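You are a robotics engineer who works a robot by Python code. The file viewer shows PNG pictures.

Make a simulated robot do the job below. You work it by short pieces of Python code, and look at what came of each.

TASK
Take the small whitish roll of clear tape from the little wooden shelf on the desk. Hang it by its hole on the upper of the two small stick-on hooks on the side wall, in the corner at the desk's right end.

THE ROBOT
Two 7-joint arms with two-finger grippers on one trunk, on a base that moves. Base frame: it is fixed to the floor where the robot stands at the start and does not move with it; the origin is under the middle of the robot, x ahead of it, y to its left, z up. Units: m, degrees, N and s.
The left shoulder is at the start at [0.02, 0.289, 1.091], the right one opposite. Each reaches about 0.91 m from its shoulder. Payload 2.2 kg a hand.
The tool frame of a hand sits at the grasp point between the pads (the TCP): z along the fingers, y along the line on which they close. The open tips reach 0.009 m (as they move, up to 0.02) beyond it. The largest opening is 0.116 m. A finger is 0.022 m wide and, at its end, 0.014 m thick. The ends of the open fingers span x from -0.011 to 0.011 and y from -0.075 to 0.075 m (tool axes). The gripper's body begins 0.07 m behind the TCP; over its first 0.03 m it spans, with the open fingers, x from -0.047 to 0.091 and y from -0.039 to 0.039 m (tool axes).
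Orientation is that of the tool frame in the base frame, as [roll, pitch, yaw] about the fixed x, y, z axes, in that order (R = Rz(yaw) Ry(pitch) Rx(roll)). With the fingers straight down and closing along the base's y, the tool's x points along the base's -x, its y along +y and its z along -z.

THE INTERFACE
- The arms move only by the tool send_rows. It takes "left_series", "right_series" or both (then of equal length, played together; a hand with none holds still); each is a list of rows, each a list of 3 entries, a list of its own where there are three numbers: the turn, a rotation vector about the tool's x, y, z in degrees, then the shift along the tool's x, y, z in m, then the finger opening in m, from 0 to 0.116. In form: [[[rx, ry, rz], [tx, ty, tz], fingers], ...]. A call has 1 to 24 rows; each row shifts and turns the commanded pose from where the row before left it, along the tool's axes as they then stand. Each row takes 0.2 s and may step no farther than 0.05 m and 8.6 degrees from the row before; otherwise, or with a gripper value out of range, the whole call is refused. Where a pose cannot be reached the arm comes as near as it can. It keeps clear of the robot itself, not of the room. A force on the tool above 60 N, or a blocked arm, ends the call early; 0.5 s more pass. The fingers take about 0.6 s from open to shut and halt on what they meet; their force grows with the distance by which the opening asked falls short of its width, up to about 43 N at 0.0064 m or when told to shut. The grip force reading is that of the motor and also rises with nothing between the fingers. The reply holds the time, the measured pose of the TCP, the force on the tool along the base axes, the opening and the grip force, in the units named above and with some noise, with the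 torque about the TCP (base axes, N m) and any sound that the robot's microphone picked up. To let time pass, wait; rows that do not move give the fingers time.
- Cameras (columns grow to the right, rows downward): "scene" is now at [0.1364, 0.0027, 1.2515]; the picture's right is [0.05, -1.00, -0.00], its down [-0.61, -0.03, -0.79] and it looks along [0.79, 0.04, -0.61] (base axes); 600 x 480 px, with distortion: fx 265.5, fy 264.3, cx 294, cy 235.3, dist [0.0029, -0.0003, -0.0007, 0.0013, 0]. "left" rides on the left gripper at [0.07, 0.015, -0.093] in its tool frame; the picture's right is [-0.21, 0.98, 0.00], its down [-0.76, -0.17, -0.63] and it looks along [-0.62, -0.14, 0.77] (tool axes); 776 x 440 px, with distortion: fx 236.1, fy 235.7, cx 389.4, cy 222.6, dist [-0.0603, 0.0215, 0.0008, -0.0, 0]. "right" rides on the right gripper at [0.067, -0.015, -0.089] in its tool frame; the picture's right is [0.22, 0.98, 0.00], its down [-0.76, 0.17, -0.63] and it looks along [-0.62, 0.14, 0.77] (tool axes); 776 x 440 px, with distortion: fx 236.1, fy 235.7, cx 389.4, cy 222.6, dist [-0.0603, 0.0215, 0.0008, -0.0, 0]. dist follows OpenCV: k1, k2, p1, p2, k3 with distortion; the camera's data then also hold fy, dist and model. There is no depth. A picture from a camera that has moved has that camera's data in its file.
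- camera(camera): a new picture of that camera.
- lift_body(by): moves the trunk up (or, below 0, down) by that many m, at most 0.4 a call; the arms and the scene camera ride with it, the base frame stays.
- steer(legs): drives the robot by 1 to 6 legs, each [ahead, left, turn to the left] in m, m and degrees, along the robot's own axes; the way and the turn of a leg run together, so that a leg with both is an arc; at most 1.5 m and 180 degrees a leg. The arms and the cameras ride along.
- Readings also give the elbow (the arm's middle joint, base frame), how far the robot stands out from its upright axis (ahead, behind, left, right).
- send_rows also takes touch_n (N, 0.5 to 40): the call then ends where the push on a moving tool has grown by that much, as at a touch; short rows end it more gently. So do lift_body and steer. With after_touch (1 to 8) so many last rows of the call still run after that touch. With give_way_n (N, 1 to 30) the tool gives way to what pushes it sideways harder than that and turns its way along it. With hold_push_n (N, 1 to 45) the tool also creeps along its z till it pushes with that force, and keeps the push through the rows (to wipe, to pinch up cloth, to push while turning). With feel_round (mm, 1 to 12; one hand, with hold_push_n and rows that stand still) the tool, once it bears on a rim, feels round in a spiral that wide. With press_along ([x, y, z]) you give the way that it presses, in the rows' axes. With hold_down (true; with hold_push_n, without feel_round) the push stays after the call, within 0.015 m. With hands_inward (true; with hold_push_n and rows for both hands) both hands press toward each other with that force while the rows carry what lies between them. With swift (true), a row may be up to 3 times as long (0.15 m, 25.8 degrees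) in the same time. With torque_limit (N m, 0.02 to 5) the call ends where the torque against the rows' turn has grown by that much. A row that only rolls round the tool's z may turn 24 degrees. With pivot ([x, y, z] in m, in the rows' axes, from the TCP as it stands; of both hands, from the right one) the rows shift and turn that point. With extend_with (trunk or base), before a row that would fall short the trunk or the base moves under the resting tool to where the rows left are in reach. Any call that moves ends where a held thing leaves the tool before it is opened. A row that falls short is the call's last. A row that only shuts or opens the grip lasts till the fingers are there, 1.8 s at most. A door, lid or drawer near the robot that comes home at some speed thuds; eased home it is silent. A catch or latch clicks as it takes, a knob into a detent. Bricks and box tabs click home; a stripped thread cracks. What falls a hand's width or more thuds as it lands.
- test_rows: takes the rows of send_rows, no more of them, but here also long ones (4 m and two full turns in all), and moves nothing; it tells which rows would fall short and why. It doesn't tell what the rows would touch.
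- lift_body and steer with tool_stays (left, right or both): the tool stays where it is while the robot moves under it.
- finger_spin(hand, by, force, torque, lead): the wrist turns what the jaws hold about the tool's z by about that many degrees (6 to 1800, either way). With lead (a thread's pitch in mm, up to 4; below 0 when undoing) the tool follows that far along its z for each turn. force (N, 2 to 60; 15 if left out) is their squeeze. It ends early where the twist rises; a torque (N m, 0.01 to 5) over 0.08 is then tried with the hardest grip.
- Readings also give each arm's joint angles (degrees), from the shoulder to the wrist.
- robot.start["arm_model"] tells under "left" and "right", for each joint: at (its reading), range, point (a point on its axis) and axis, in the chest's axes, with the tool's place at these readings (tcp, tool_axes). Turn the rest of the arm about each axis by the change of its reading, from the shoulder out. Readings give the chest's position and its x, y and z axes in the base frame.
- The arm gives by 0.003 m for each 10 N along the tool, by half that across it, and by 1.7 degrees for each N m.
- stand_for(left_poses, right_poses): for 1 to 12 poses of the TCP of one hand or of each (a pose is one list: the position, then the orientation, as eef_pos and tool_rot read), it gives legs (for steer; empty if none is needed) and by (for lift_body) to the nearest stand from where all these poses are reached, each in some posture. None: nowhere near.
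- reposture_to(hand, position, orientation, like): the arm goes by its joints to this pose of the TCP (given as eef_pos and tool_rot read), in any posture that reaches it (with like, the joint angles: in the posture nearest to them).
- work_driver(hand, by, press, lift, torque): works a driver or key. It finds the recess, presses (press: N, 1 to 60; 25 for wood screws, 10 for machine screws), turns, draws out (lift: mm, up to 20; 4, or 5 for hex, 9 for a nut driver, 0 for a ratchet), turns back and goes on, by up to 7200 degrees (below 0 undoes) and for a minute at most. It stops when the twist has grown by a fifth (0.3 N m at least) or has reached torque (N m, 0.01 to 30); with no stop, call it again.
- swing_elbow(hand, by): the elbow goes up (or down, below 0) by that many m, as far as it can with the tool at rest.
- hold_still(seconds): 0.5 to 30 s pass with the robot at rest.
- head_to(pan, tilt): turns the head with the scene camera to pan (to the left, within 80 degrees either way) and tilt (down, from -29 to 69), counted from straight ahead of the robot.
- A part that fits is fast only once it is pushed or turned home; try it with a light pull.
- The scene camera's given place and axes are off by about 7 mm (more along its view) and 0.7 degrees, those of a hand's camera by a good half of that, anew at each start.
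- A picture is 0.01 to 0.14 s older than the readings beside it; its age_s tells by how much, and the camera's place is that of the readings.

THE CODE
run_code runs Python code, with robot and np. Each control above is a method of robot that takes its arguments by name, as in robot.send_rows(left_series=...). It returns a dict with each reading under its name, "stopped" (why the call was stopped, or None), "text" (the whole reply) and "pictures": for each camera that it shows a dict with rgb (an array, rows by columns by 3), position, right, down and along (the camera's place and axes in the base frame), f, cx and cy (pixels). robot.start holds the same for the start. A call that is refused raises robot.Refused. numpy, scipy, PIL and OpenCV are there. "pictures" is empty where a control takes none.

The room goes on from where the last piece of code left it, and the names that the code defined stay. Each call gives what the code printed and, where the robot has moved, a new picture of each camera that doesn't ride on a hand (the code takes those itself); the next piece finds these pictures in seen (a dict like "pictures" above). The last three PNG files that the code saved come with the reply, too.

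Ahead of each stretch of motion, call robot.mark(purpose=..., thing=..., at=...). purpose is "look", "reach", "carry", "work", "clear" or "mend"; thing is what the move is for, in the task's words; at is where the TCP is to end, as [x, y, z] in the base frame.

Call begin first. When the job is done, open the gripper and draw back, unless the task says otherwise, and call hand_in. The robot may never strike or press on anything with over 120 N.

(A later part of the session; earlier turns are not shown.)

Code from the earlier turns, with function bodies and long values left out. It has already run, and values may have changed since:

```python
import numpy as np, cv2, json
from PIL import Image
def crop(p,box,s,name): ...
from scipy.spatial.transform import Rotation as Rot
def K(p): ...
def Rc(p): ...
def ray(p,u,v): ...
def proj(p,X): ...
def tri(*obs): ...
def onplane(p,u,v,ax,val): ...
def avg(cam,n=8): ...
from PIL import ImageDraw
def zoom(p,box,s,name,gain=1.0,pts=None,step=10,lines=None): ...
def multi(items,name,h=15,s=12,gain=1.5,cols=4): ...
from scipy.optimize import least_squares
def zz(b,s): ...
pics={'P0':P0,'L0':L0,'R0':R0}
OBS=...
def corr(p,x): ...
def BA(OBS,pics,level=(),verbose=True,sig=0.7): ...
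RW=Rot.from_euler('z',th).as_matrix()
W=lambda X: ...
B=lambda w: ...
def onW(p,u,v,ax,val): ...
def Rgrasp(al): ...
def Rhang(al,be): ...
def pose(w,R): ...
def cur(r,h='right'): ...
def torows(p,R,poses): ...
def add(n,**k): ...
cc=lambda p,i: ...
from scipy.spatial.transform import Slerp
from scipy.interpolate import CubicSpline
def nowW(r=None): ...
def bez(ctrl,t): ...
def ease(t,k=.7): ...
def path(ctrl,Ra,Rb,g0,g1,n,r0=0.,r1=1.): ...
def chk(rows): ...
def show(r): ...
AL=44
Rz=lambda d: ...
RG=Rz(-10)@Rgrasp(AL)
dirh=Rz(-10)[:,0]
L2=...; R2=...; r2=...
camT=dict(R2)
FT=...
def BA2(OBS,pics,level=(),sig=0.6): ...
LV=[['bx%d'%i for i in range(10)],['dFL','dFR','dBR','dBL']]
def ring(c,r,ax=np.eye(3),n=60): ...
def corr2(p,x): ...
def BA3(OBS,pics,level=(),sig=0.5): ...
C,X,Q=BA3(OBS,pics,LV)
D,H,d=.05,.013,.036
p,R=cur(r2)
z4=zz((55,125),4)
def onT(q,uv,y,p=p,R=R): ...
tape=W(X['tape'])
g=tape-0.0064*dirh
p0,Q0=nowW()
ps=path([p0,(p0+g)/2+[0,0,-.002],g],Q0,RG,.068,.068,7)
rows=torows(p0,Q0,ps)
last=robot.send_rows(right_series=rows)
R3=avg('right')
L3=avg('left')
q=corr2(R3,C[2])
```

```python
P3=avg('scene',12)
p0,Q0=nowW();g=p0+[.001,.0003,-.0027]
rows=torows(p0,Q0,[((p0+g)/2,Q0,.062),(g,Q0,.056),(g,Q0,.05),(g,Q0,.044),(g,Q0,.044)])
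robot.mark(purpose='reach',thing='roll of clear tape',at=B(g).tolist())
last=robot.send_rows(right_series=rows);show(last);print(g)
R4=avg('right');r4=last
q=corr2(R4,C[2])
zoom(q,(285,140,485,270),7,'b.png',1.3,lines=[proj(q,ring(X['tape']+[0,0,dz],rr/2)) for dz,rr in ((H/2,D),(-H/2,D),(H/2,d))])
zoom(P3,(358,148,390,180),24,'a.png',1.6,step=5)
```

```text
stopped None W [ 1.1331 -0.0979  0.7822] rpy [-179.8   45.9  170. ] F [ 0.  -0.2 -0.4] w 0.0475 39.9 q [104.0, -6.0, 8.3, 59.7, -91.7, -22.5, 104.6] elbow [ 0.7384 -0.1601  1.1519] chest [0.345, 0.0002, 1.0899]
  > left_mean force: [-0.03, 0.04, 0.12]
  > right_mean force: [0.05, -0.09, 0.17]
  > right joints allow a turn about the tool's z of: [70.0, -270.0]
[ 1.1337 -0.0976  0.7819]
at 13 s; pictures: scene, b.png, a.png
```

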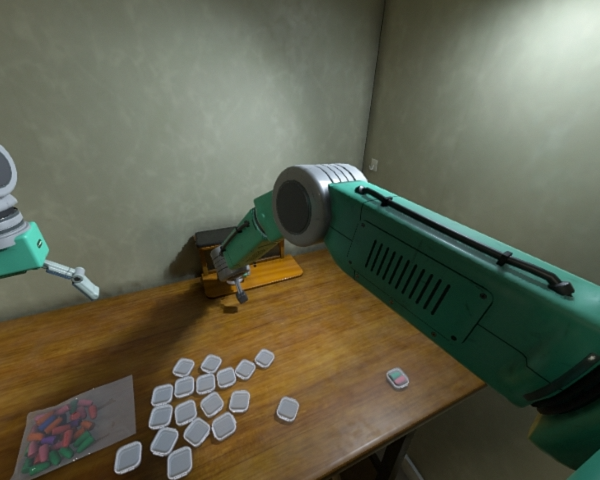

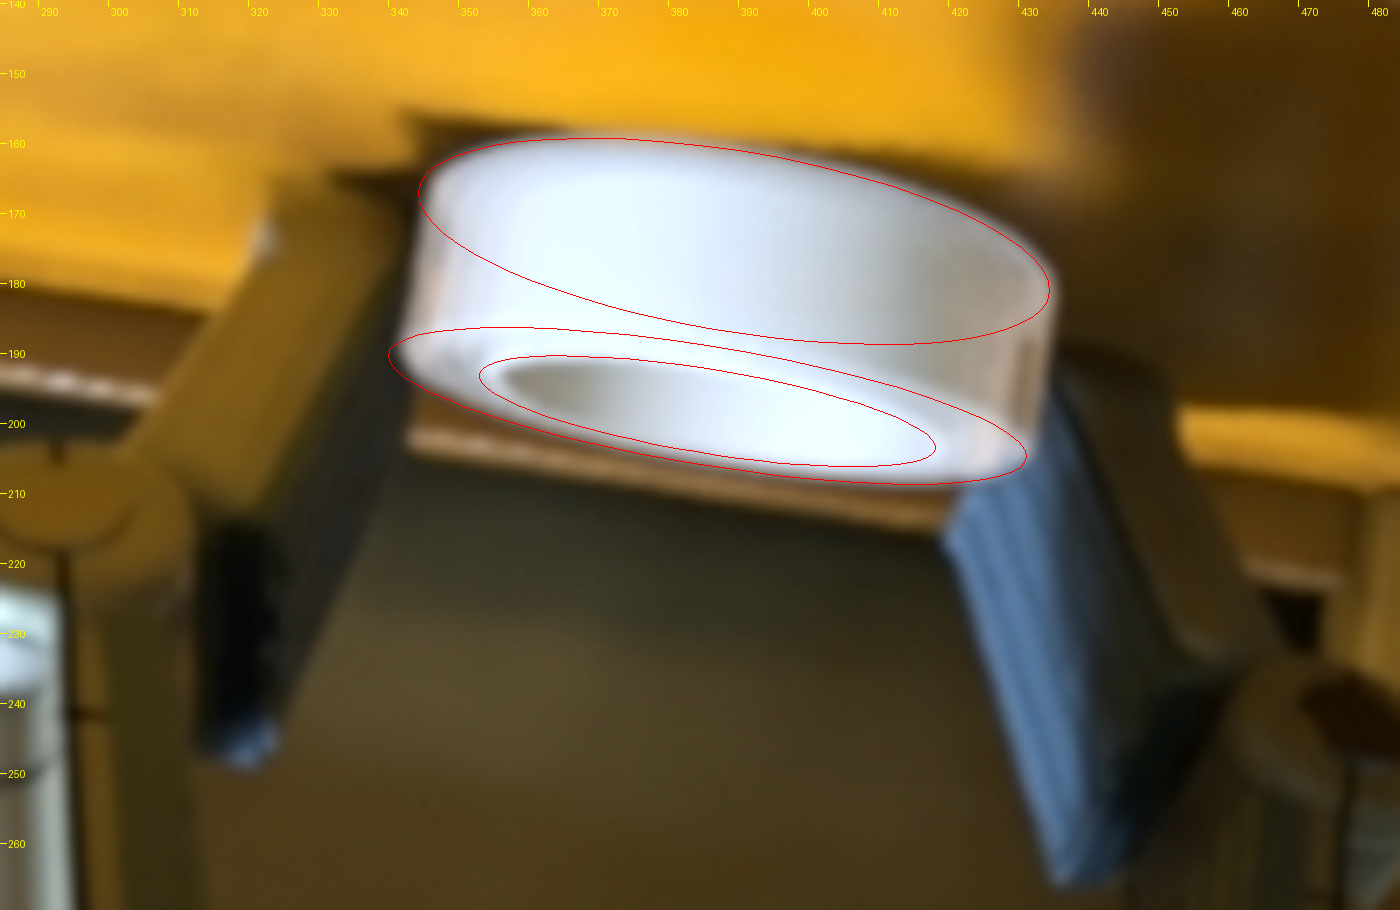

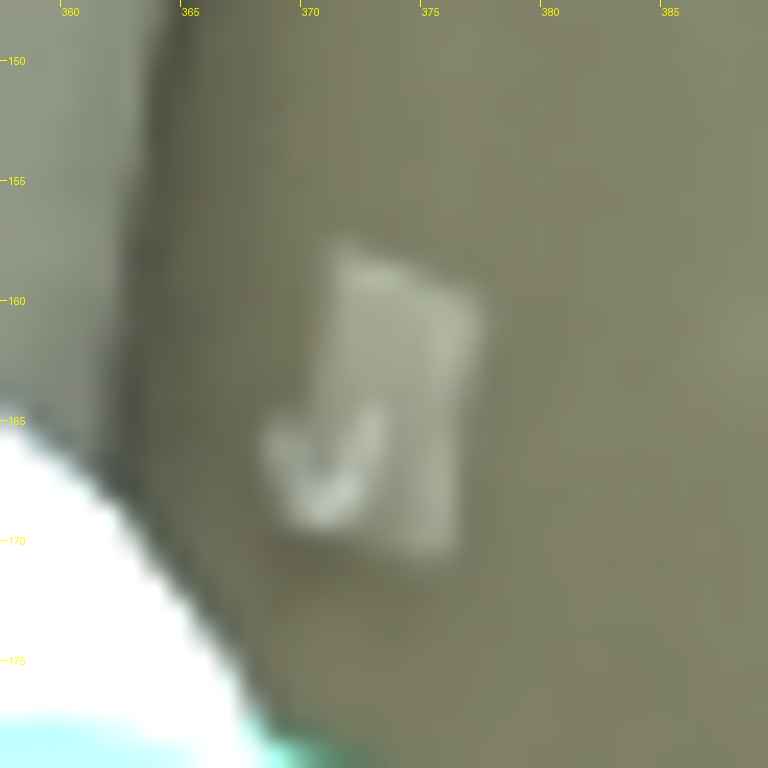

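```python
p4,Q4=nowW(r4)
cT=Q4.T@(W(X['tape'])+[0,.0004,0]-p4); nT=Q4.T@[0,0,1.];print(cT,nT)
q=corr2(P3,C[0]);vt=W(X['hltip'])[1];vw=W(X['hlTN'])[1]
print('tip',onW(q,369,165.4,1,vt),onW(Q['P0'],526.5,109,1,vt))
for uv in [(371.5,157.8),(377.4,160),(376.2,170.7),(373,165)]: print(onW(q,*uv,1,vw))
tipU=onW(q,369,165.4,1,vt)
RH=Rhang(AL,0);print(RH@nT,RH@cT)
cpre=np.array([tipU[0]-.004,vw+.05,tipU[2]-.004]);pre=cpre-RH@cT;print(pre)
way=np.array([p4,p4-.016*dirh+[0,0,.010],p4-.06*dirh+[0,0,.024],[1.025,-.115,.87],[1.03,-.25,.98],[1.10,-.42,1.045],pre])
sN=np.r_[0,np.cumsum(np.linalg.norm(np.diff(way,axis=0),axis=1))];sp=CubicSpline(sN/sN[-1],way,bc_type='natural')
sl=Slerp([0,1],Rot.from_matrix([Q4,RH]));n=24;ps=[]
for i in range(1,n+1):
    t=ease(i/n,.85);ps.append((sp(t),sl(ease(float(np.clip((t-.13)/.85,0,1)),.2)).as_matrix(),.044))
rows=torows(p4,Q4,ps);chk(rows)
import itertools
def boxp(xs,ys,zs): return list(itertools.product(np.linspace(*xs,4),np.linspace(*ys,4),np.linspace(*zs,5)))
axT=np.array([np.cross([0,1,0],nT),[0,1,0],nT]).T
HP=np.array(boxp((-.012,.012),(-.045,.045),(-.07,.02))+boxp((-.047,.03),(-.04,.04),(-.13,-.07))+boxp((.06,.095),(-.03,0),(-.125,-.085))+boxp((-.055,.055),(-.055,.055),(-.26,-.13))+list(ring(cT-nT*H/2,.025,axT))+list(ring(cT+nT*H/2,.025,axT)))
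def dbox(P,lo,hi): return np.linalg.norm(np.maximum(0,np.maximum(np.array(lo)-P,P-np.array(hi))),axis=1).min()
def clr(p,R):
    P=HP@R.T+p;return np.array([dbox(P,[1.118,-.315,.89],[1.2,-.005,.915]),dbox(P,[1.112,-.165,.80],[1.122,-.155,.9]),dbox(P,[1.075,-.315,.7],[1.2,0,.7585]),P[:,1].min()+.594,1.222-P[:,0].max()]).round(3)
for pp,RR,_ in ps: print(pp.round(3),clr(pp,RR))
print(robot.test_rows(right_series=rows)['text'])
print(robot.test_rows(right_series=torows(p4,Q4,ps[1:]+[(pre+[.004,-.042,-.012],RH,.044)]))['text'])
```

```text
[0.0076 0.0003 0.0167] [-0.7181 -0.0024 -0.6959]
tip [ 1.1602 -0.5747  1.0617] [ 1.1605 -0.5747  1.0609]
[ 1.1744 -0.5921  1.0819]
[ 1.1448 -0.5921  1.0809]
[ 1.1423 -0.5921  1.0471]
[ 1.1618 -0.5921  1.0611]
[-0.0017  1.      0.0024] [ 0.0067 -0.0171 -0.0003]
[ 1.1495 -0.525   1.058 ]
24 rows; max turn 6.9 shift 0.039
[ 1.128 -0.097  0.786] [0.016 0.014 0.004 0.449 0.063]
[ 1.118 -0.095  0.792] [0.019 0.014 0.01  0.45  0.073]
[ 1.102 -0.092  0.798] [0.028 0.017 0.016 0.454 0.088]
[ 1.082 -0.088  0.803] [0.046 0.024 0.021 0.457 0.108]
[ 1.061 -0.088  0.814] [0.067 0.041 0.032 0.457 0.129]
[ 1.043 -0.095  0.834] [0.078 0.055 0.051 0.45  0.147]
[ 1.029 -0.109  0.86 ] [0.07  0.063 0.079 0.437 0.162]
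[ 1.019 -0.128  0.888] [0.068 0.064 0.107 0.416 0.171]
[ 1.015 -0.153  0.914] [0.072 0.066 0.129 0.391 0.176]
[ 1.015 -0.181  0.937] [0.072 0.07  0.147 0.362 0.175]
[ 1.02  -0.212  0.958] [0.07  0.073 0.163 0.332 0.171]
[ 1.028 -0.245  0.977] [0.07  0.088 0.177 0.3   0.162]
[ 1.039 -0.277  0.994] [0.069 0.115 0.19  0.269 0.152]
[ 1.051 -0.31   1.009] [0.07  0.145 0.202 0.239 0.14 ]
[ 1.064 -0.341  1.022] [0.073 0.166 0.215 0.21  0.127]
[ 1.077 -0.371  1.032] [0.088 0.171 0.231 0.183 0.113]
[ 1.091 -0.4    1.041] [0.108 0.175 0.249 0.157 0.1  ]
[ 1.104 -0.428  1.046] [0.119 0.183 0.261 0.133 0.087]
[ 1.115 -0.452  1.051] [0.117 0.188 0.258 0.112 0.075]
[ 1.126 -0.474  1.053] [0.11  0.193 0.254 0.092 0.065]
[ 1.135 -0.493  1.055] [0.109 0.197 0.251 0.076 0.056]
[ 1.142 -0.508  1.057] [0.112 0.2   0.248 0.062 0.049]
[ 1.147 -0.519  1.057] [0.113 0.204 0.248 0.051 0.044]
[ 1.15  -0.525  1.058] [0.115 0.206 0.249 0.045 0.041]
every row is in reach
every row is in reach
at 13 s; pictures: scene
```

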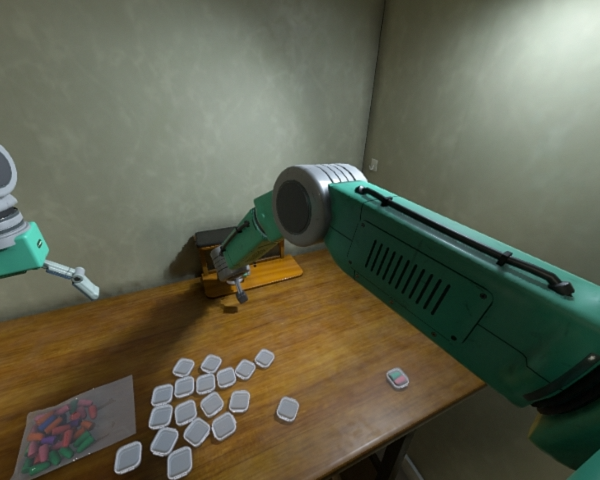

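```python
robot.mark(purpose='carry',thing='roll of clear tape',at=B(pre).tolist())
last=robot.send_rows(right_series=rows);show(last);print(pre)
R5=avg('right',12);P5=avg('scene');r5=last
q=corr2(R5,C[2]);p5,Q5=nowW()
def rings(q,p,R): return [proj(q,(ring(cT+nT*dz,rr/2,axT)@R.T+p)@RW.T) for dz,rr in ((H/2,D),(-H/2,D),(H/2,d))]
crop(R5,(0,0,776,440),2,'a.png')
zoom(q,(320,70,470,220),8,'b.png',1.2,lines=rings(q,p5,Q5),pts=proj(q,B(tipU)))
```

```text
stopped None W [ 1.1491 -0.5246  1.0571] rpy [ -90.2    0.1 -134.2] F [-0.9  1.2  0.4] w 0.0475 39.6 q [115.4, 3.4, -32.2, 66.5, -122.9, -35.3, 70.5] elbow [ 0.7299 -0.2426  1.2222] chest [0.3445, -0.001, 1.0904]
  > right joints allow a turn about the tool's z of: [150.0, -340.0]
[ 1.1495 -0.525   1.058 ]
at 19 s; pictures: scene, a.png, b.png
```

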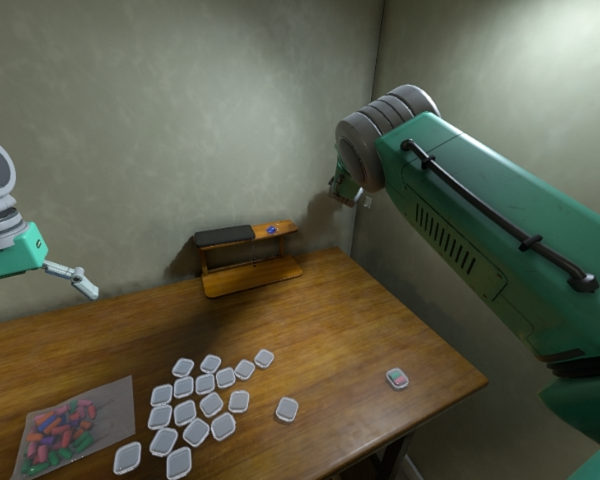

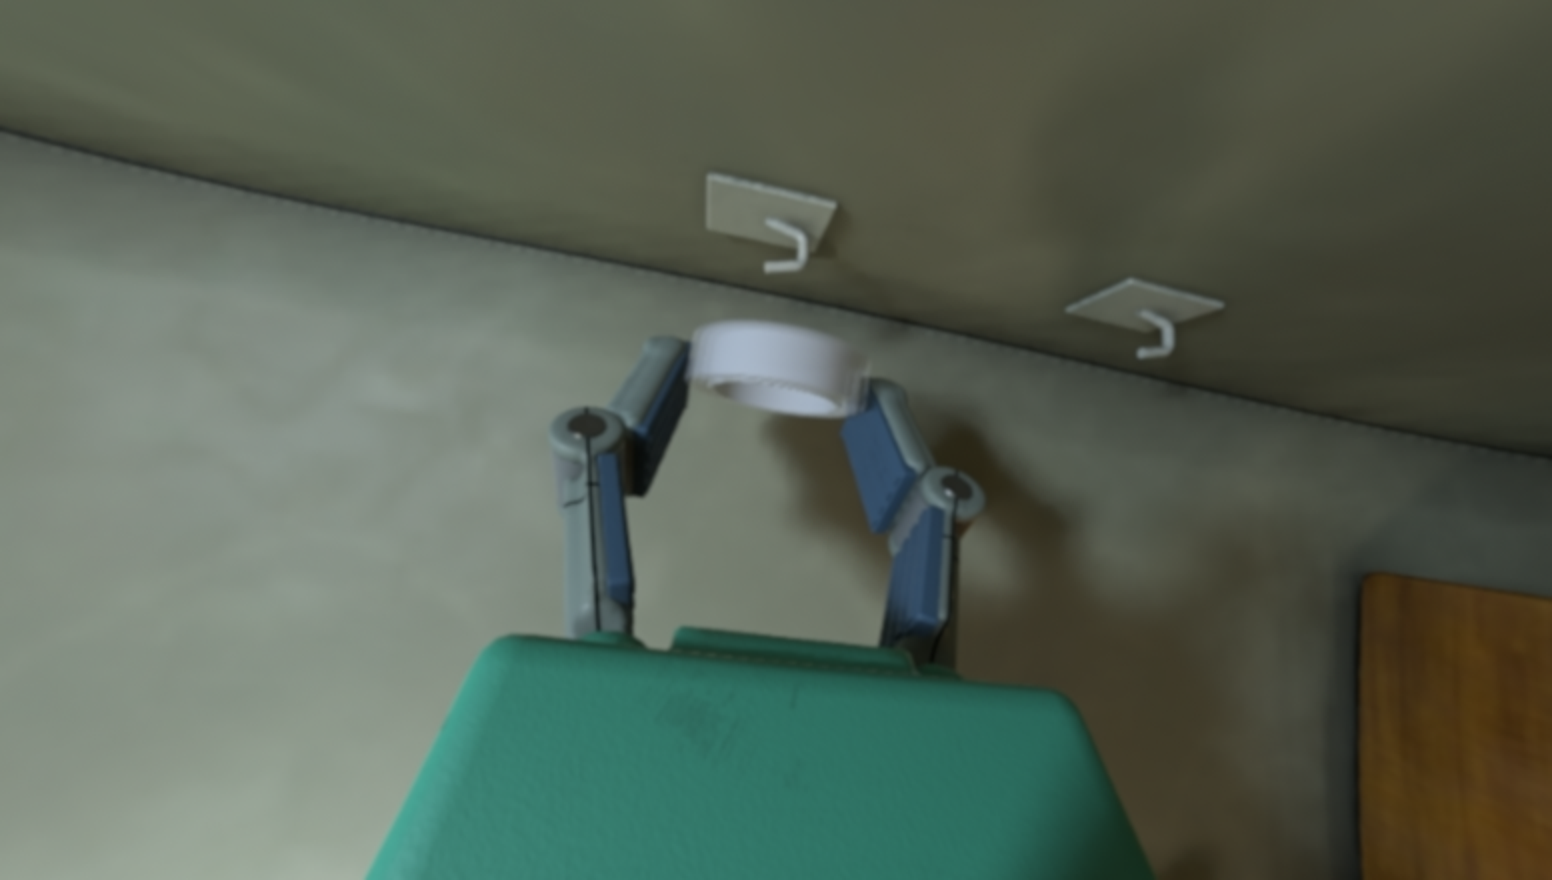

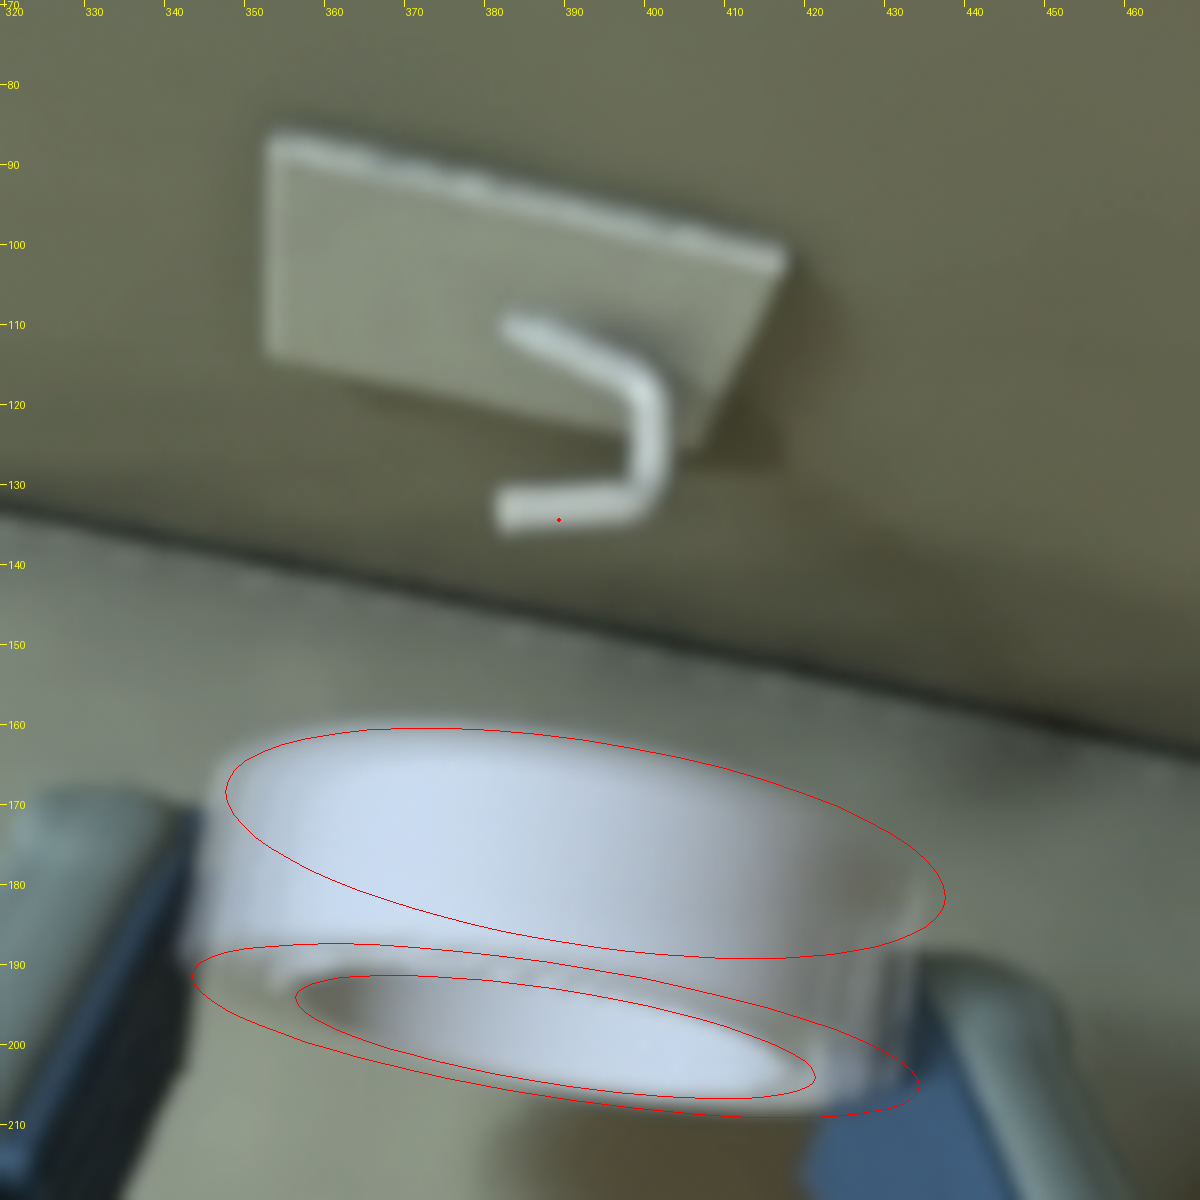

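```python
zoom(R5,(525,130,620,190),12,'a.png',1.5)
pics.update(R3=R3,R4=R4,R5=R5,P3=P3)
add('hltip',R5=(569.5,177.2));add('hlTN',R5=(566,140));add('hlBN',R5=(611.5,152.3))
add('hlTF',R5=(533.5,154.5),R1=(43.5,353),L0=(98.5,429.3))
add('hutip',R5=(382.5,133),P3=(369,165.4),P0=(526.5,109))
add('huTN',R5=(353.3,87.5),P3=(377.3,160.2),P0=(538.3,103.2))
add('huBN',R5=(417.5,102),P3=(376.2,170.6),P0=(532,116.2))
add('huTF',R5=(353,113.8),P3=(371.6,158),P0=(533.5,101.4))
add('postR',R3=(185,163))
C5,X5,Q5c=BA3(OBS,pics,LV)
for n in ['hltip','hlTN','hlBN','hlTF','hutip','huTN','huBN','huTF','tape']: print(n,W(X5[n]),{k:np.round(proj(Q5c[k],X5[n])[0]-uv,1).tolist() for k,uv in OBS[n].items()})
q=Q5c['R5'];uh=W(X5['hutip'])[0]
for n,uv in dict(stemtop=(383.5,110),stembot=(400,117.5),bend=(399.8,132),tip=(381.5,133),inner=(398,124),outer=(403,124.5)).items(): print(n,onW(q,*uv,0,uh))
# roll in the camera's frame
q4=Q5c['R4'];cC=Rc(q4).T@(X5['tape']+B([0,.0004,0])-q4['position']);nC=Rc(q4).T@[0,0,1]
print('roll now',W(q['position']+Rc(q)@cC),W(Rc(q)@nC))
```

```text
35.061017478282245 z2,y1,y2 [0.0184 0.0636 0.0344] ft res [ 0.  -0.2 -1.  -0.1 -0.9  0.7  0.  -0.4 -0.7 -0.5  0.5 -0.5]
[[  3.5153  -3.9976  -6.6507]
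 [  3.4453   0.6464   5.6082]
 [  1.8307  -2.9492 -13.1923]] [[-0.1317  0.7349 -0.2595]
 [-0.3084  0.1678  0.0682]
 [-0.4997 -0.0154 -0.0803]] [[-0.0012 -0.0079 -0.0085 -0.001 ]
 [ 0.0088 -0.002  -0.0034  0.0015]
 [ 0.     -0.0068 -0.0148 -0.0026]]
hltip [ 1.1613 -0.5749  0.9325] {'P0': [-0.2, 0.3], 'L0': [0.4, -0.1], 'R0': [0.1, -0.2], 'R1': [-0.1, 0.7], 'R5': [0.2, -0.1]}
hlTN [ 1.1464 -0.5911  0.9524] {'P0': [0.0, 0.6], 'L0': [-0.1, 0.4], 'R0': [0.3, -0.1], 'R1': [-0.2, -0.3], 'R5': [-0.1, 0.1]}
hlBN [ 1.146  -0.5909  0.9176] {'P0': [-0.3, -0.1], 'L0': [-0.1, 0.1], 'R0': [-0.4, 0.3], 'R1': [0.3, -0.1], 'R5': [0.0, -0.1]}
hlTF [ 1.1741 -0.5913  0.9523] {'R5': [-0.1, 0.1], 'R1': [-0.1, -0.0], 'L0': [-0.2, -0.4]}
hutip [ 1.1621 -0.5761  1.0649] {'R5': [0.1, 0.2], 'P3': [0.3, -0.2], 'P0': [0.4, -0.3]}
huTN [ 1.1424 -0.5881  1.0848] {'R5': [-0.0, -0.0], 'P3': [-0.1, -0.2], 'P0': [-0.1, 0.2]}
huBN [ 1.1356 -0.5839  1.0515] {'R5': [0.1, -0.1], 'P3': [-0.3, 0.4], 'P0': [-0.2, -0.8]}
huTF [ 1.1716 -0.5893  1.0851] {'R5': [0.0, 0.0], 'P3': [0.1, -0.0], 'P0': [-0.0, -0.0]}
tape [ 1.1402 -0.0985  0.7659] {'P0': [-0.1, 0.0], 'L0': [0.1, 0.4], 'P1': [-0.1, -0.0], 'R1': [0.1, -0.2], 'R2': [-0.1, -0.1]}
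stemtop [ 1.1621 -0.5909  1.0667]
stembot [ 1.1621 -0.5884  1.0559]
bend [ 1.1621 -0.5791  1.0547]
tip [ 1.1621 -0.576   1.0656]
inner [ 1.1621 -0.584   1.0565]
outer [ 1.1621 -0.5844  1.0534]
roll now [ 1.1555 -0.5412  1.0567] [0.0014 1.     0.0077]
at 19 s; pictures: a.png
```

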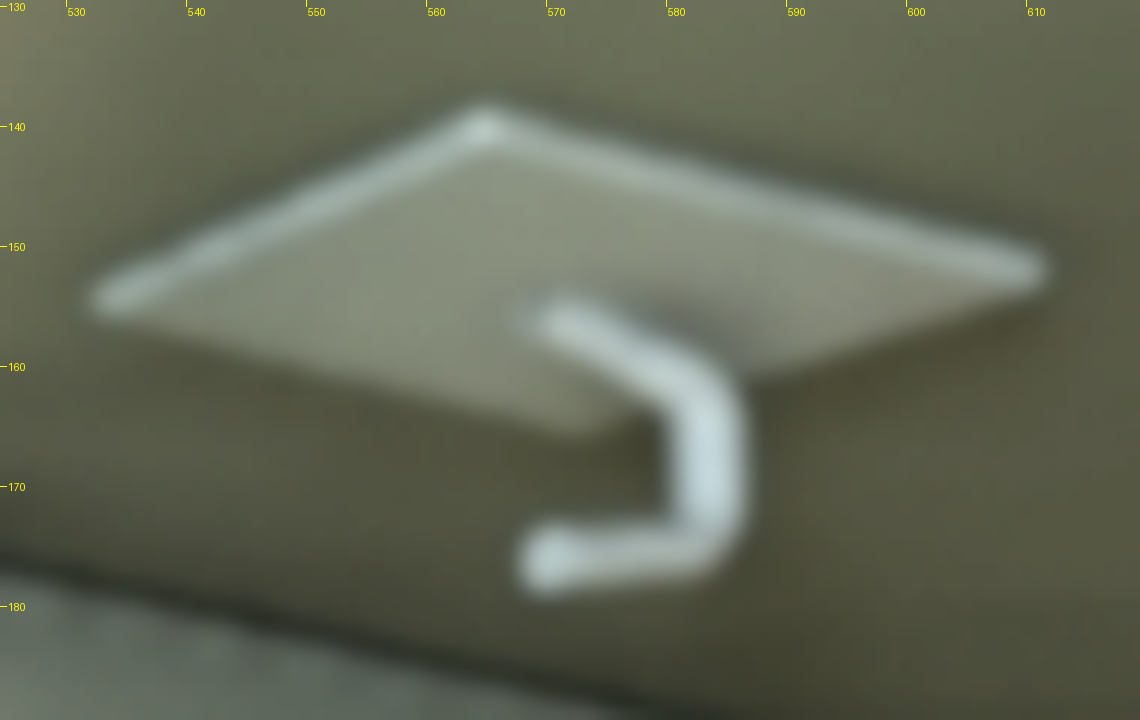

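```python
q=Q5c['R5']
for uv in [(353.3,89.2),(417.3,103.5),(352.8,114),(406.5,125.7)]: print('plate face',onW(q,*uv,1,-.5903))
for uv in [(566,141.3),(611,153.5),(532.5,155.5),(573,166)]: print('low plate face',onW(q,*uv,1,-.5903))
from scipy.ndimage import map_coordinates
def rect(q,u,vr,zr,res=.00005,gain=1.4):
    vs=np.arange(*vr,res);zs=np.arange(zr[1],zr[0],-res);V,Z=np.meshgrid(vs,zs)
    uv=proj(q,np.c_[np.full(V.size,u),V.ravel(),Z.ravel()]@RW.T)
    im=np.stack([map_coordinates(q['rgb'][...,c].astype(float),[uv[:,1],uv[:,0]],order=3).reshape(V.shape) for c in range(3)],-1)
    im=Image.fromarray(np.clip(im*gain,0,255).astype(np.uint8));dr=ImageDraw.Draw(im)
    for v in np.arange(np.ceil(vr[0]*200)/200,vr[1],.005): x=(v-vr[0])/res;dr.line([(x,0),(x,im.height)],fill=(255,255,0));dr.text((x+2,2),'%.3f'%v,fill='red')
    for z in np.arange(np.ceil(zr[0]*200)/200,zr[1],.005): y=(zr[1]-z)/res;dr.line([(0,y),(im.width,y)],fill=(255,255,0));dr.text((2,y+1),'%.3f'%z,fill='red')
    return im
rect(q,1.1605,(-.6,-.565),(1.045,1.08),.00004).save('a.png')
# roll silhouette fit in linear light
def edge_pts(q,c0,n=48):
    im=(q['rgb'][...,2]/255.)**2.2
    P=np.vstack([proj(q,ring(c0+[0,0,dz],.025)) for dz in (-.0063,.0063)]);hull=cv2.convexHull(P.astype(np.float32))[:,0].astype(float)
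    out=[];m=hull.mean(0)
    for i in range(len(hull)):
        a_,b_=hull[i],hull[(i+1)%len(hull)];t=(b_-a_)/np.linalg.norm(b_-a_);nn=np.array([t[1],-t[0]]);mid=(a_+b_)/2
        if nn@(mid-m)<0: nn=-nn
        s=np.arange(-4,4,.1);pr=map_coordinates(im,[mid[1]+s*nn[1],mid[0]+s*nn[0]],order=3);gr=-np.gradient(pr);w=np.maximum(gr-.6*gr.max(),0)
        out.append((mid+nn*(w@s)/w.sum(),nn))
    return out
E={k:edge_pts(Q5c[k],X5['tape']) for k in ('R2','R3','R4')}
for k in E:
    def f(x):
        P=np.vstack([proj(Q5c[k],ring(x[:3]+[0,0,dz],.025,n=240)) for dz in (-x[3]/2,x[3]/2)]);return [((P-p_)@n_).max() for p_,n_ in E[k]]
    s=least_squares(f,np.r_[X5['tape'],.0125],x_scale=.001,loss='soft_l1',f_scale=.3);print(k,W(s.x[:3]),s.x[3],np.std(s.fun))
```

```text
plate face [ 1.1473 -0.5903  1.0852]
plate face [ 1.1468 -0.5903  1.0494]
plate face [ 1.1738 -0.5903  1.0854]
plate face [ 1.1738 -0.5903  1.0493]
low plate face [ 1.1464 -0.5903  0.9524]
low plate face [ 1.1467 -0.5903  0.9171]
low plate face [ 1.1737 -0.5903  0.9533]
low plate face [ 1.1744 -0.5903  0.9167]
R2 [ 1.1443 -0.0987  0.765 ] 0.011829336847226755 0.32326212939059024
R3 [ 1.1445 -0.0989  0.7639] 0.012950078137087118 0.455904546161684
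R4 [ 1.1425 -0.0986  0.7642] 0.013305949714814537 0.3169133742308992
at 19 s; pictures: a.png
```

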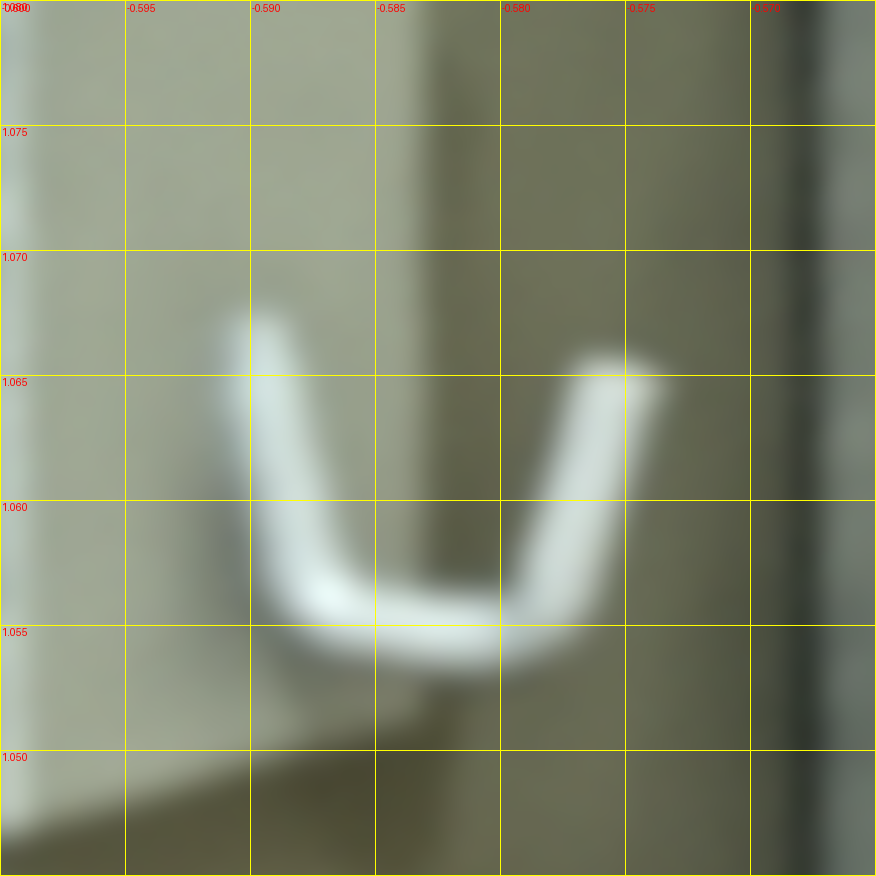

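```python
p0,Q0=nowW();dl=np.array([.0045,-.037,0])
rows=torows(p0,RH,path([p0,p0+[.0045,-.015,0],p0+dl],RH,RH,.044,.044,7))
robot.mark(purpose='carry',thing='roll of clear tape',at=B(p0+dl+[0,-.005,0]).tolist())
last=robot.send_rows(right_series=rows,touch_n=2.5);show(last)
def state(nm,box=(315,120,465,230),gain=1.3):
    Rn=avg('right',10);q=corr2(Rn,C5[2]);print('roll centre',W(q['position']+Rc(q)@cC))
    zoom(q,box,9,nm,gain);return Rn
R6=state('a.png');r6=last
if last['stopped'] is None:
    step=lambda dw,g=.044:[[0,0,0],(RH.T@np.array(dw)).tolist(),g]
    last=robot.send_rows(right_series=[step([0,-.0005,0])]*17,touch_n=1.5);show(last)
    R7=state('b.png');r7=last
```

```text
stopped None W [ 1.1545 -0.5618  1.0562] rpy [ -90.2    0.1 -134.3] F [-0.2  0.2  0.1] w 0.0475 39.6 q [113.6, 7.6, -33.3, 61.4, -124.9, -32.7, 70.8] elbow [ 0.7326 -0.2705  1.2106] chest [0.3445, -0.0013, 1.0904]
  > right joints allow a turn about the tool's z of: [150.0, -340.0]
roll centre [ 1.1603 -0.5786  1.0565]
stopped stopped in row 11 (right hand): the force on the tool changed by as much as was asked; the commanded pose now lies on the row's line, as far along as the tool got W [ 1.1538 -0.5655  1.0557] rpy [ -90.2    0.1 -134.3] F [0.3 0.5 0.5] w 0.0475 40.2 q [113.4, 7.9, -33.4, 61.2, -125.3, -32.6, 71.1] elbow [ 0.7349 -0.2694  1.2102] chest [0.3445, -0.0009, 1.0904]
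  > right joints allow a turn about the tool's z of: [150.0, -340.0]
  > stopped in row 11 (right hand): the force on the tool changed by as much as was asked; the commanded pose now lies on the row's line, as far along as the tool got
roll centre [ 1.1593 -0.5821  1.0559]
at 23 s; pictures: scene, a.png, b.png
```

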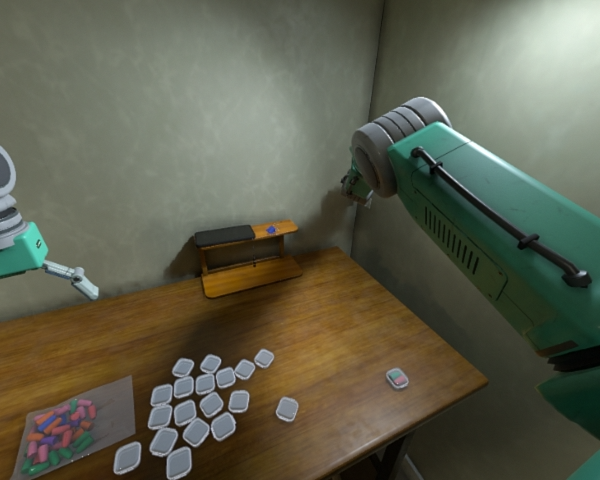

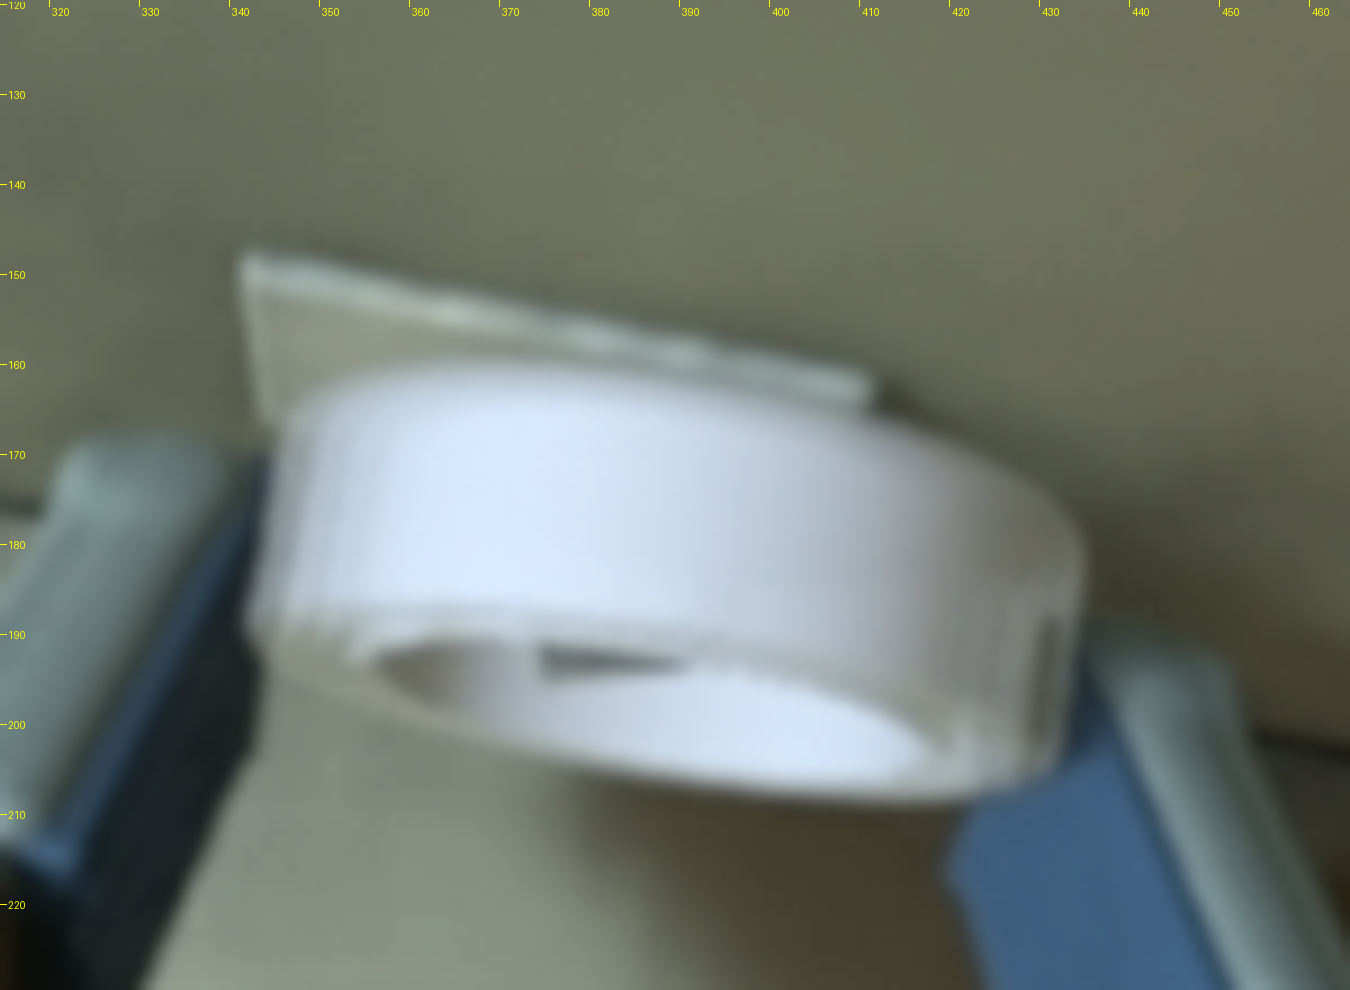

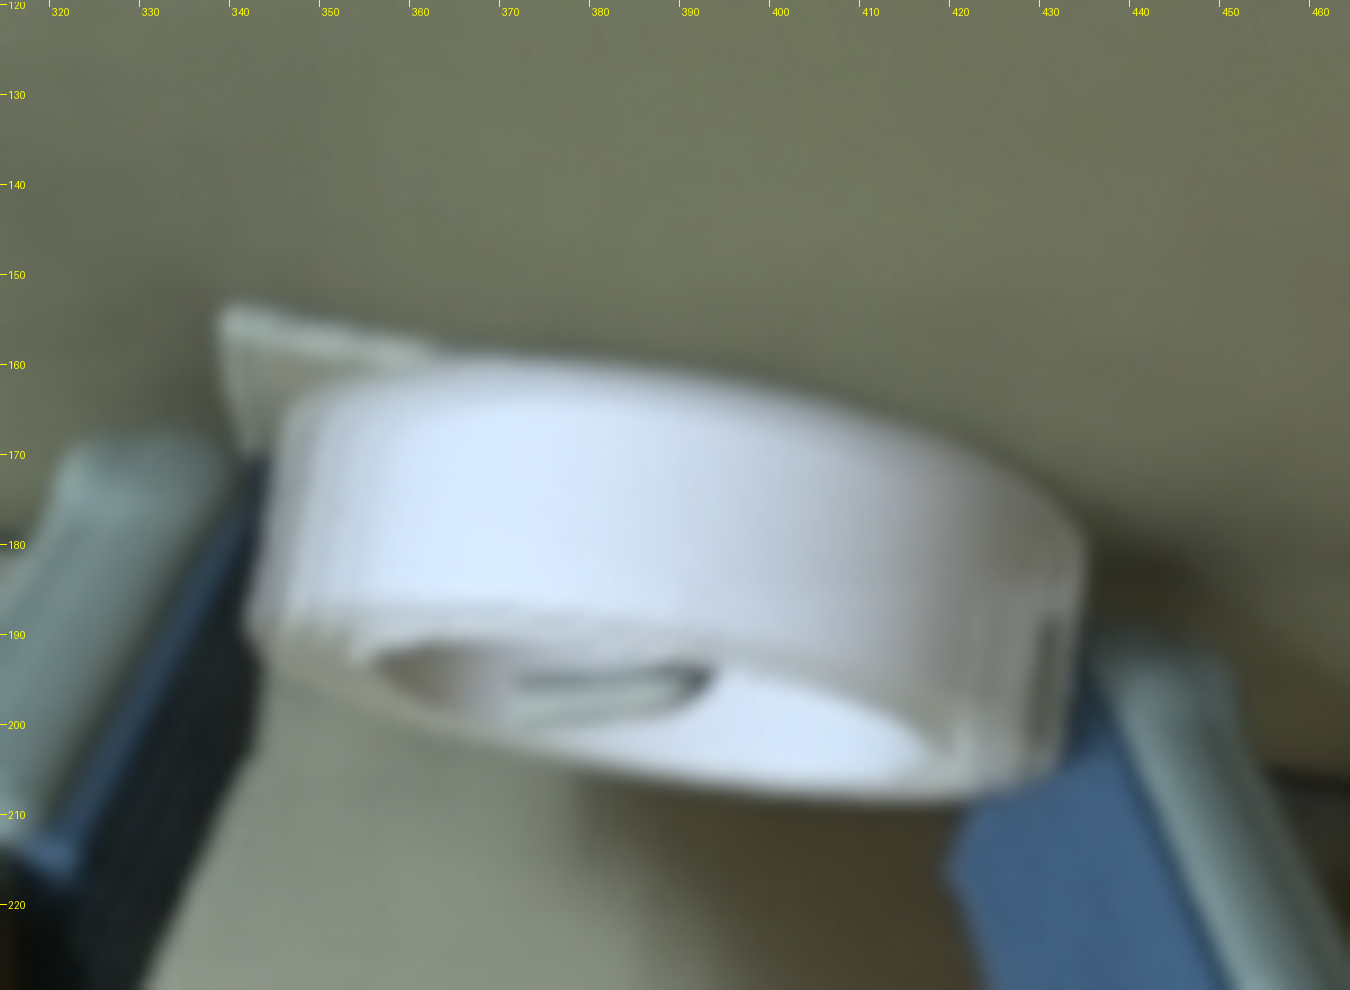

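```python
p0,Q0=nowW()
robot.mark(purpose='carry',thing='roll of clear tape',at=B(p0+[0,0,-.012]).tolist())
last=robot.send_rows(right_series=[step([0,0,-.0012])]*4+[step([0,0,-.0006])]*20,touch_n=1.5);show(last);print(W(last['right_moment']))
R8=state('a.png',(295,120,445,230));r8=last
```

```text
stopped stopped in row 7 (right hand): the force on the tool changed by as much as was asked; the commanded pose now lies on the row's line, as far along as the tool got W [ 1.1538 -0.5655  1.0507] rpy [ -90.2    0.1 -134.3] F [0.3 0.6 1.8] w 0.0475 39.9 q [112.8, 8.0, -33.2, 60.8, -125.3, -32.9, 71.3] elbow [ 0.7374 -0.2695  1.2061] chest [0.3443, -0.0009, 1.0904]
  > right joints allow a turn about the tool's z of: [140.0, -340.0]
  > stopped in row 7 (right hand): the force on the tool changed by as much as was asked; the commanded pose now lies on the row's line, as far along as the tool got
[-0.0286 -0.0135  0.    ]
roll centre [ 1.1599 -0.5824  1.0511]
at 25 s; pictures: scene, a.png
```

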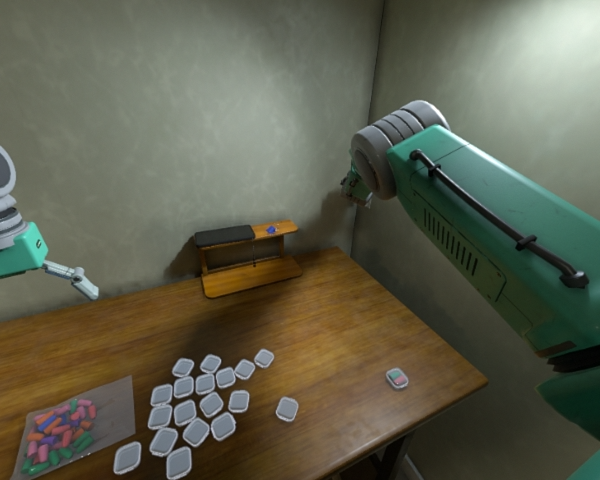

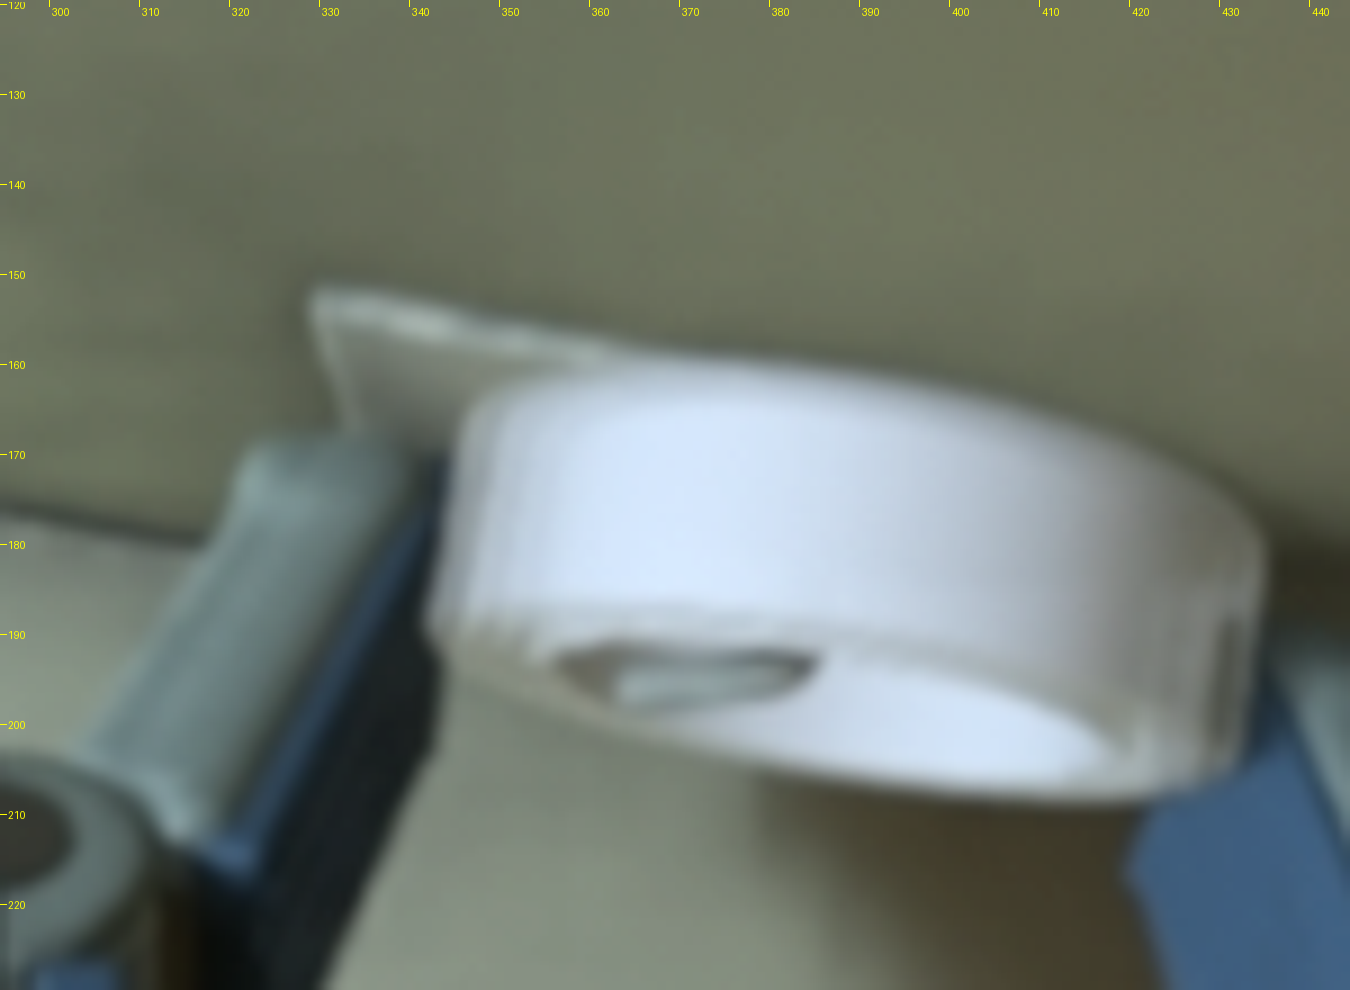

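```python
last=robot.hold_still(seconds=1.0);show(last);print(W(last['right_moment']));print(last['text'])
```

```text
stopped None W [ 1.1538 -0.5655  1.0507] rpy [ -90.1    0.1 -134.1] F [-0.   0.1  1.2] w 0.0475 40.3 q [112.8, 8.0, -33.2, 60.8, -125.3, -32.9, 71.3] elbow [ 0.7374 -0.2695  1.2061] chest [0.3443, -0.0009, 1.0904]
  > left_mean force: [0.08, 0.11, -0.02]
  > right_mean force: [-0.24, 0.14, 1.63]
[-0.0648 -0.048  -0.02  ]
clock: 26.4
left_eef_pos: [0.91, 0.1253, 0.9865]
left_tool_rot: [179.9, -0.1, 180.0]
left_contact_force: [0.3, 0.1, -0.3]
left_mean force: [0.08, 0.11, -0.02]
left_moment: [0.0, -0.02, -0.03]
left_width: 0.1144
left_grasp_force: 0.0
left_joint angles: [138.8, -7.6, 16.8, 79.3, -6.4, -59.2, 20.8]
left_elbow: [0.6196, 0.2343, 1.342]
right_eef_pos: [1.0787, -0.6981, 1.0507]
right_tool_rot: [-90.1, 0.1, -140.9]
right_contact_force: [0.0, 0.1, 1.2]
right_mean force: [-0.24, 0.14, 1.63]
right_moment: [-0.07, -0.04, -0.02]
right_width: 0.0475
right_grasp_force: 40.3
right_joint angles: [112.8, 8.0, -33.2, 60.8, -125.3, -32.9, 71.3]
right_elbow: [0.7003, -0.3549, 1.2061]
trunk travel left (down, up): [-0.234, 0.256]
robot x, y, heading: [0.3364, 0.0006, -0.1]
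stands out: [0.763, 0.302, 0.351, 0.722]
chest position: [0.3443, -0.0009, 1.0904]
chest axes: [[1.0, -0.0001, -0.0049], [0.0001, 1.0, 0.0018], [0.0049, -0.0018, 1.0]]
head pan, tilt: [-30.0, 28.0]
at 26 s; pictures: scene
```

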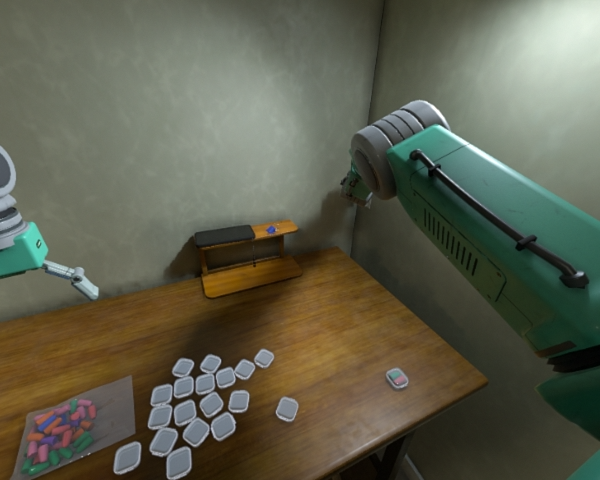

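```python
p0,Q0=nowW()
robot.mark(purpose='carry',thing='roll of clear tape',at=B(p0+[0,.0016,-.004]).tolist())
last=robot.send_rows(right_series=[step([0,.0008,0])]*2);show(last)
R9=state('a.png',(295,120,445,230))
last=robot.send_rows(right_series=[step([0,0,-.0005])]*22,touch_n=1.5);show(last);print(W(last['right_moment']))
R10=state('b.png',(295,120,445,230));r10=last
```

```text
stopped None W [ 1.1539 -0.5639  1.0522] rpy [ -90.1    0.1 -134.1] F [ 0.  -0.9 -0.6] w 0.0475 39.5 q [113.1, 7.8, -33.2, 61.3, -125.4, -32.9, 71.4] elbow [ 0.7368 -0.2721  1.2081] chest [0.3445, -0.0012, 1.0904]
  > right joints allow a turn about the tool's z of: [140.0, -340.0]
roll centre [ 1.1607 -0.5814  1.0513]
stopped stopped in row 9 (right hand): the force on the tool changed by as much as was asked; the commanded pose now lies on the row's line, as far along as the tool got W [ 1.1536 -0.5629  1.0493] rpy [ -90.1    0.1 -134.1] F [-1.1  0.2  1.7] w 0.0475 39.9 q [112.8, 7.8, -33.2, 61.3, -125.4, -33.2, 71.6] elbow [ 0.7364 -0.2687  1.2074] chest [0.3443, -0.0009, 1.0904]
  > right joints allow a turn about the tool's z of: [140.0, -340.0]
  > stopped in row 9 (right hand): the force on the tool changed by as much as was asked; the commanded pose now lies on the row's line, as far along as the tool got
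[-0.0012  0.0099 -0.03  ]
roll centre [ 1.1603 -0.5798  1.0499]
at 30 s; pictures: scene, a.png, b.png
```

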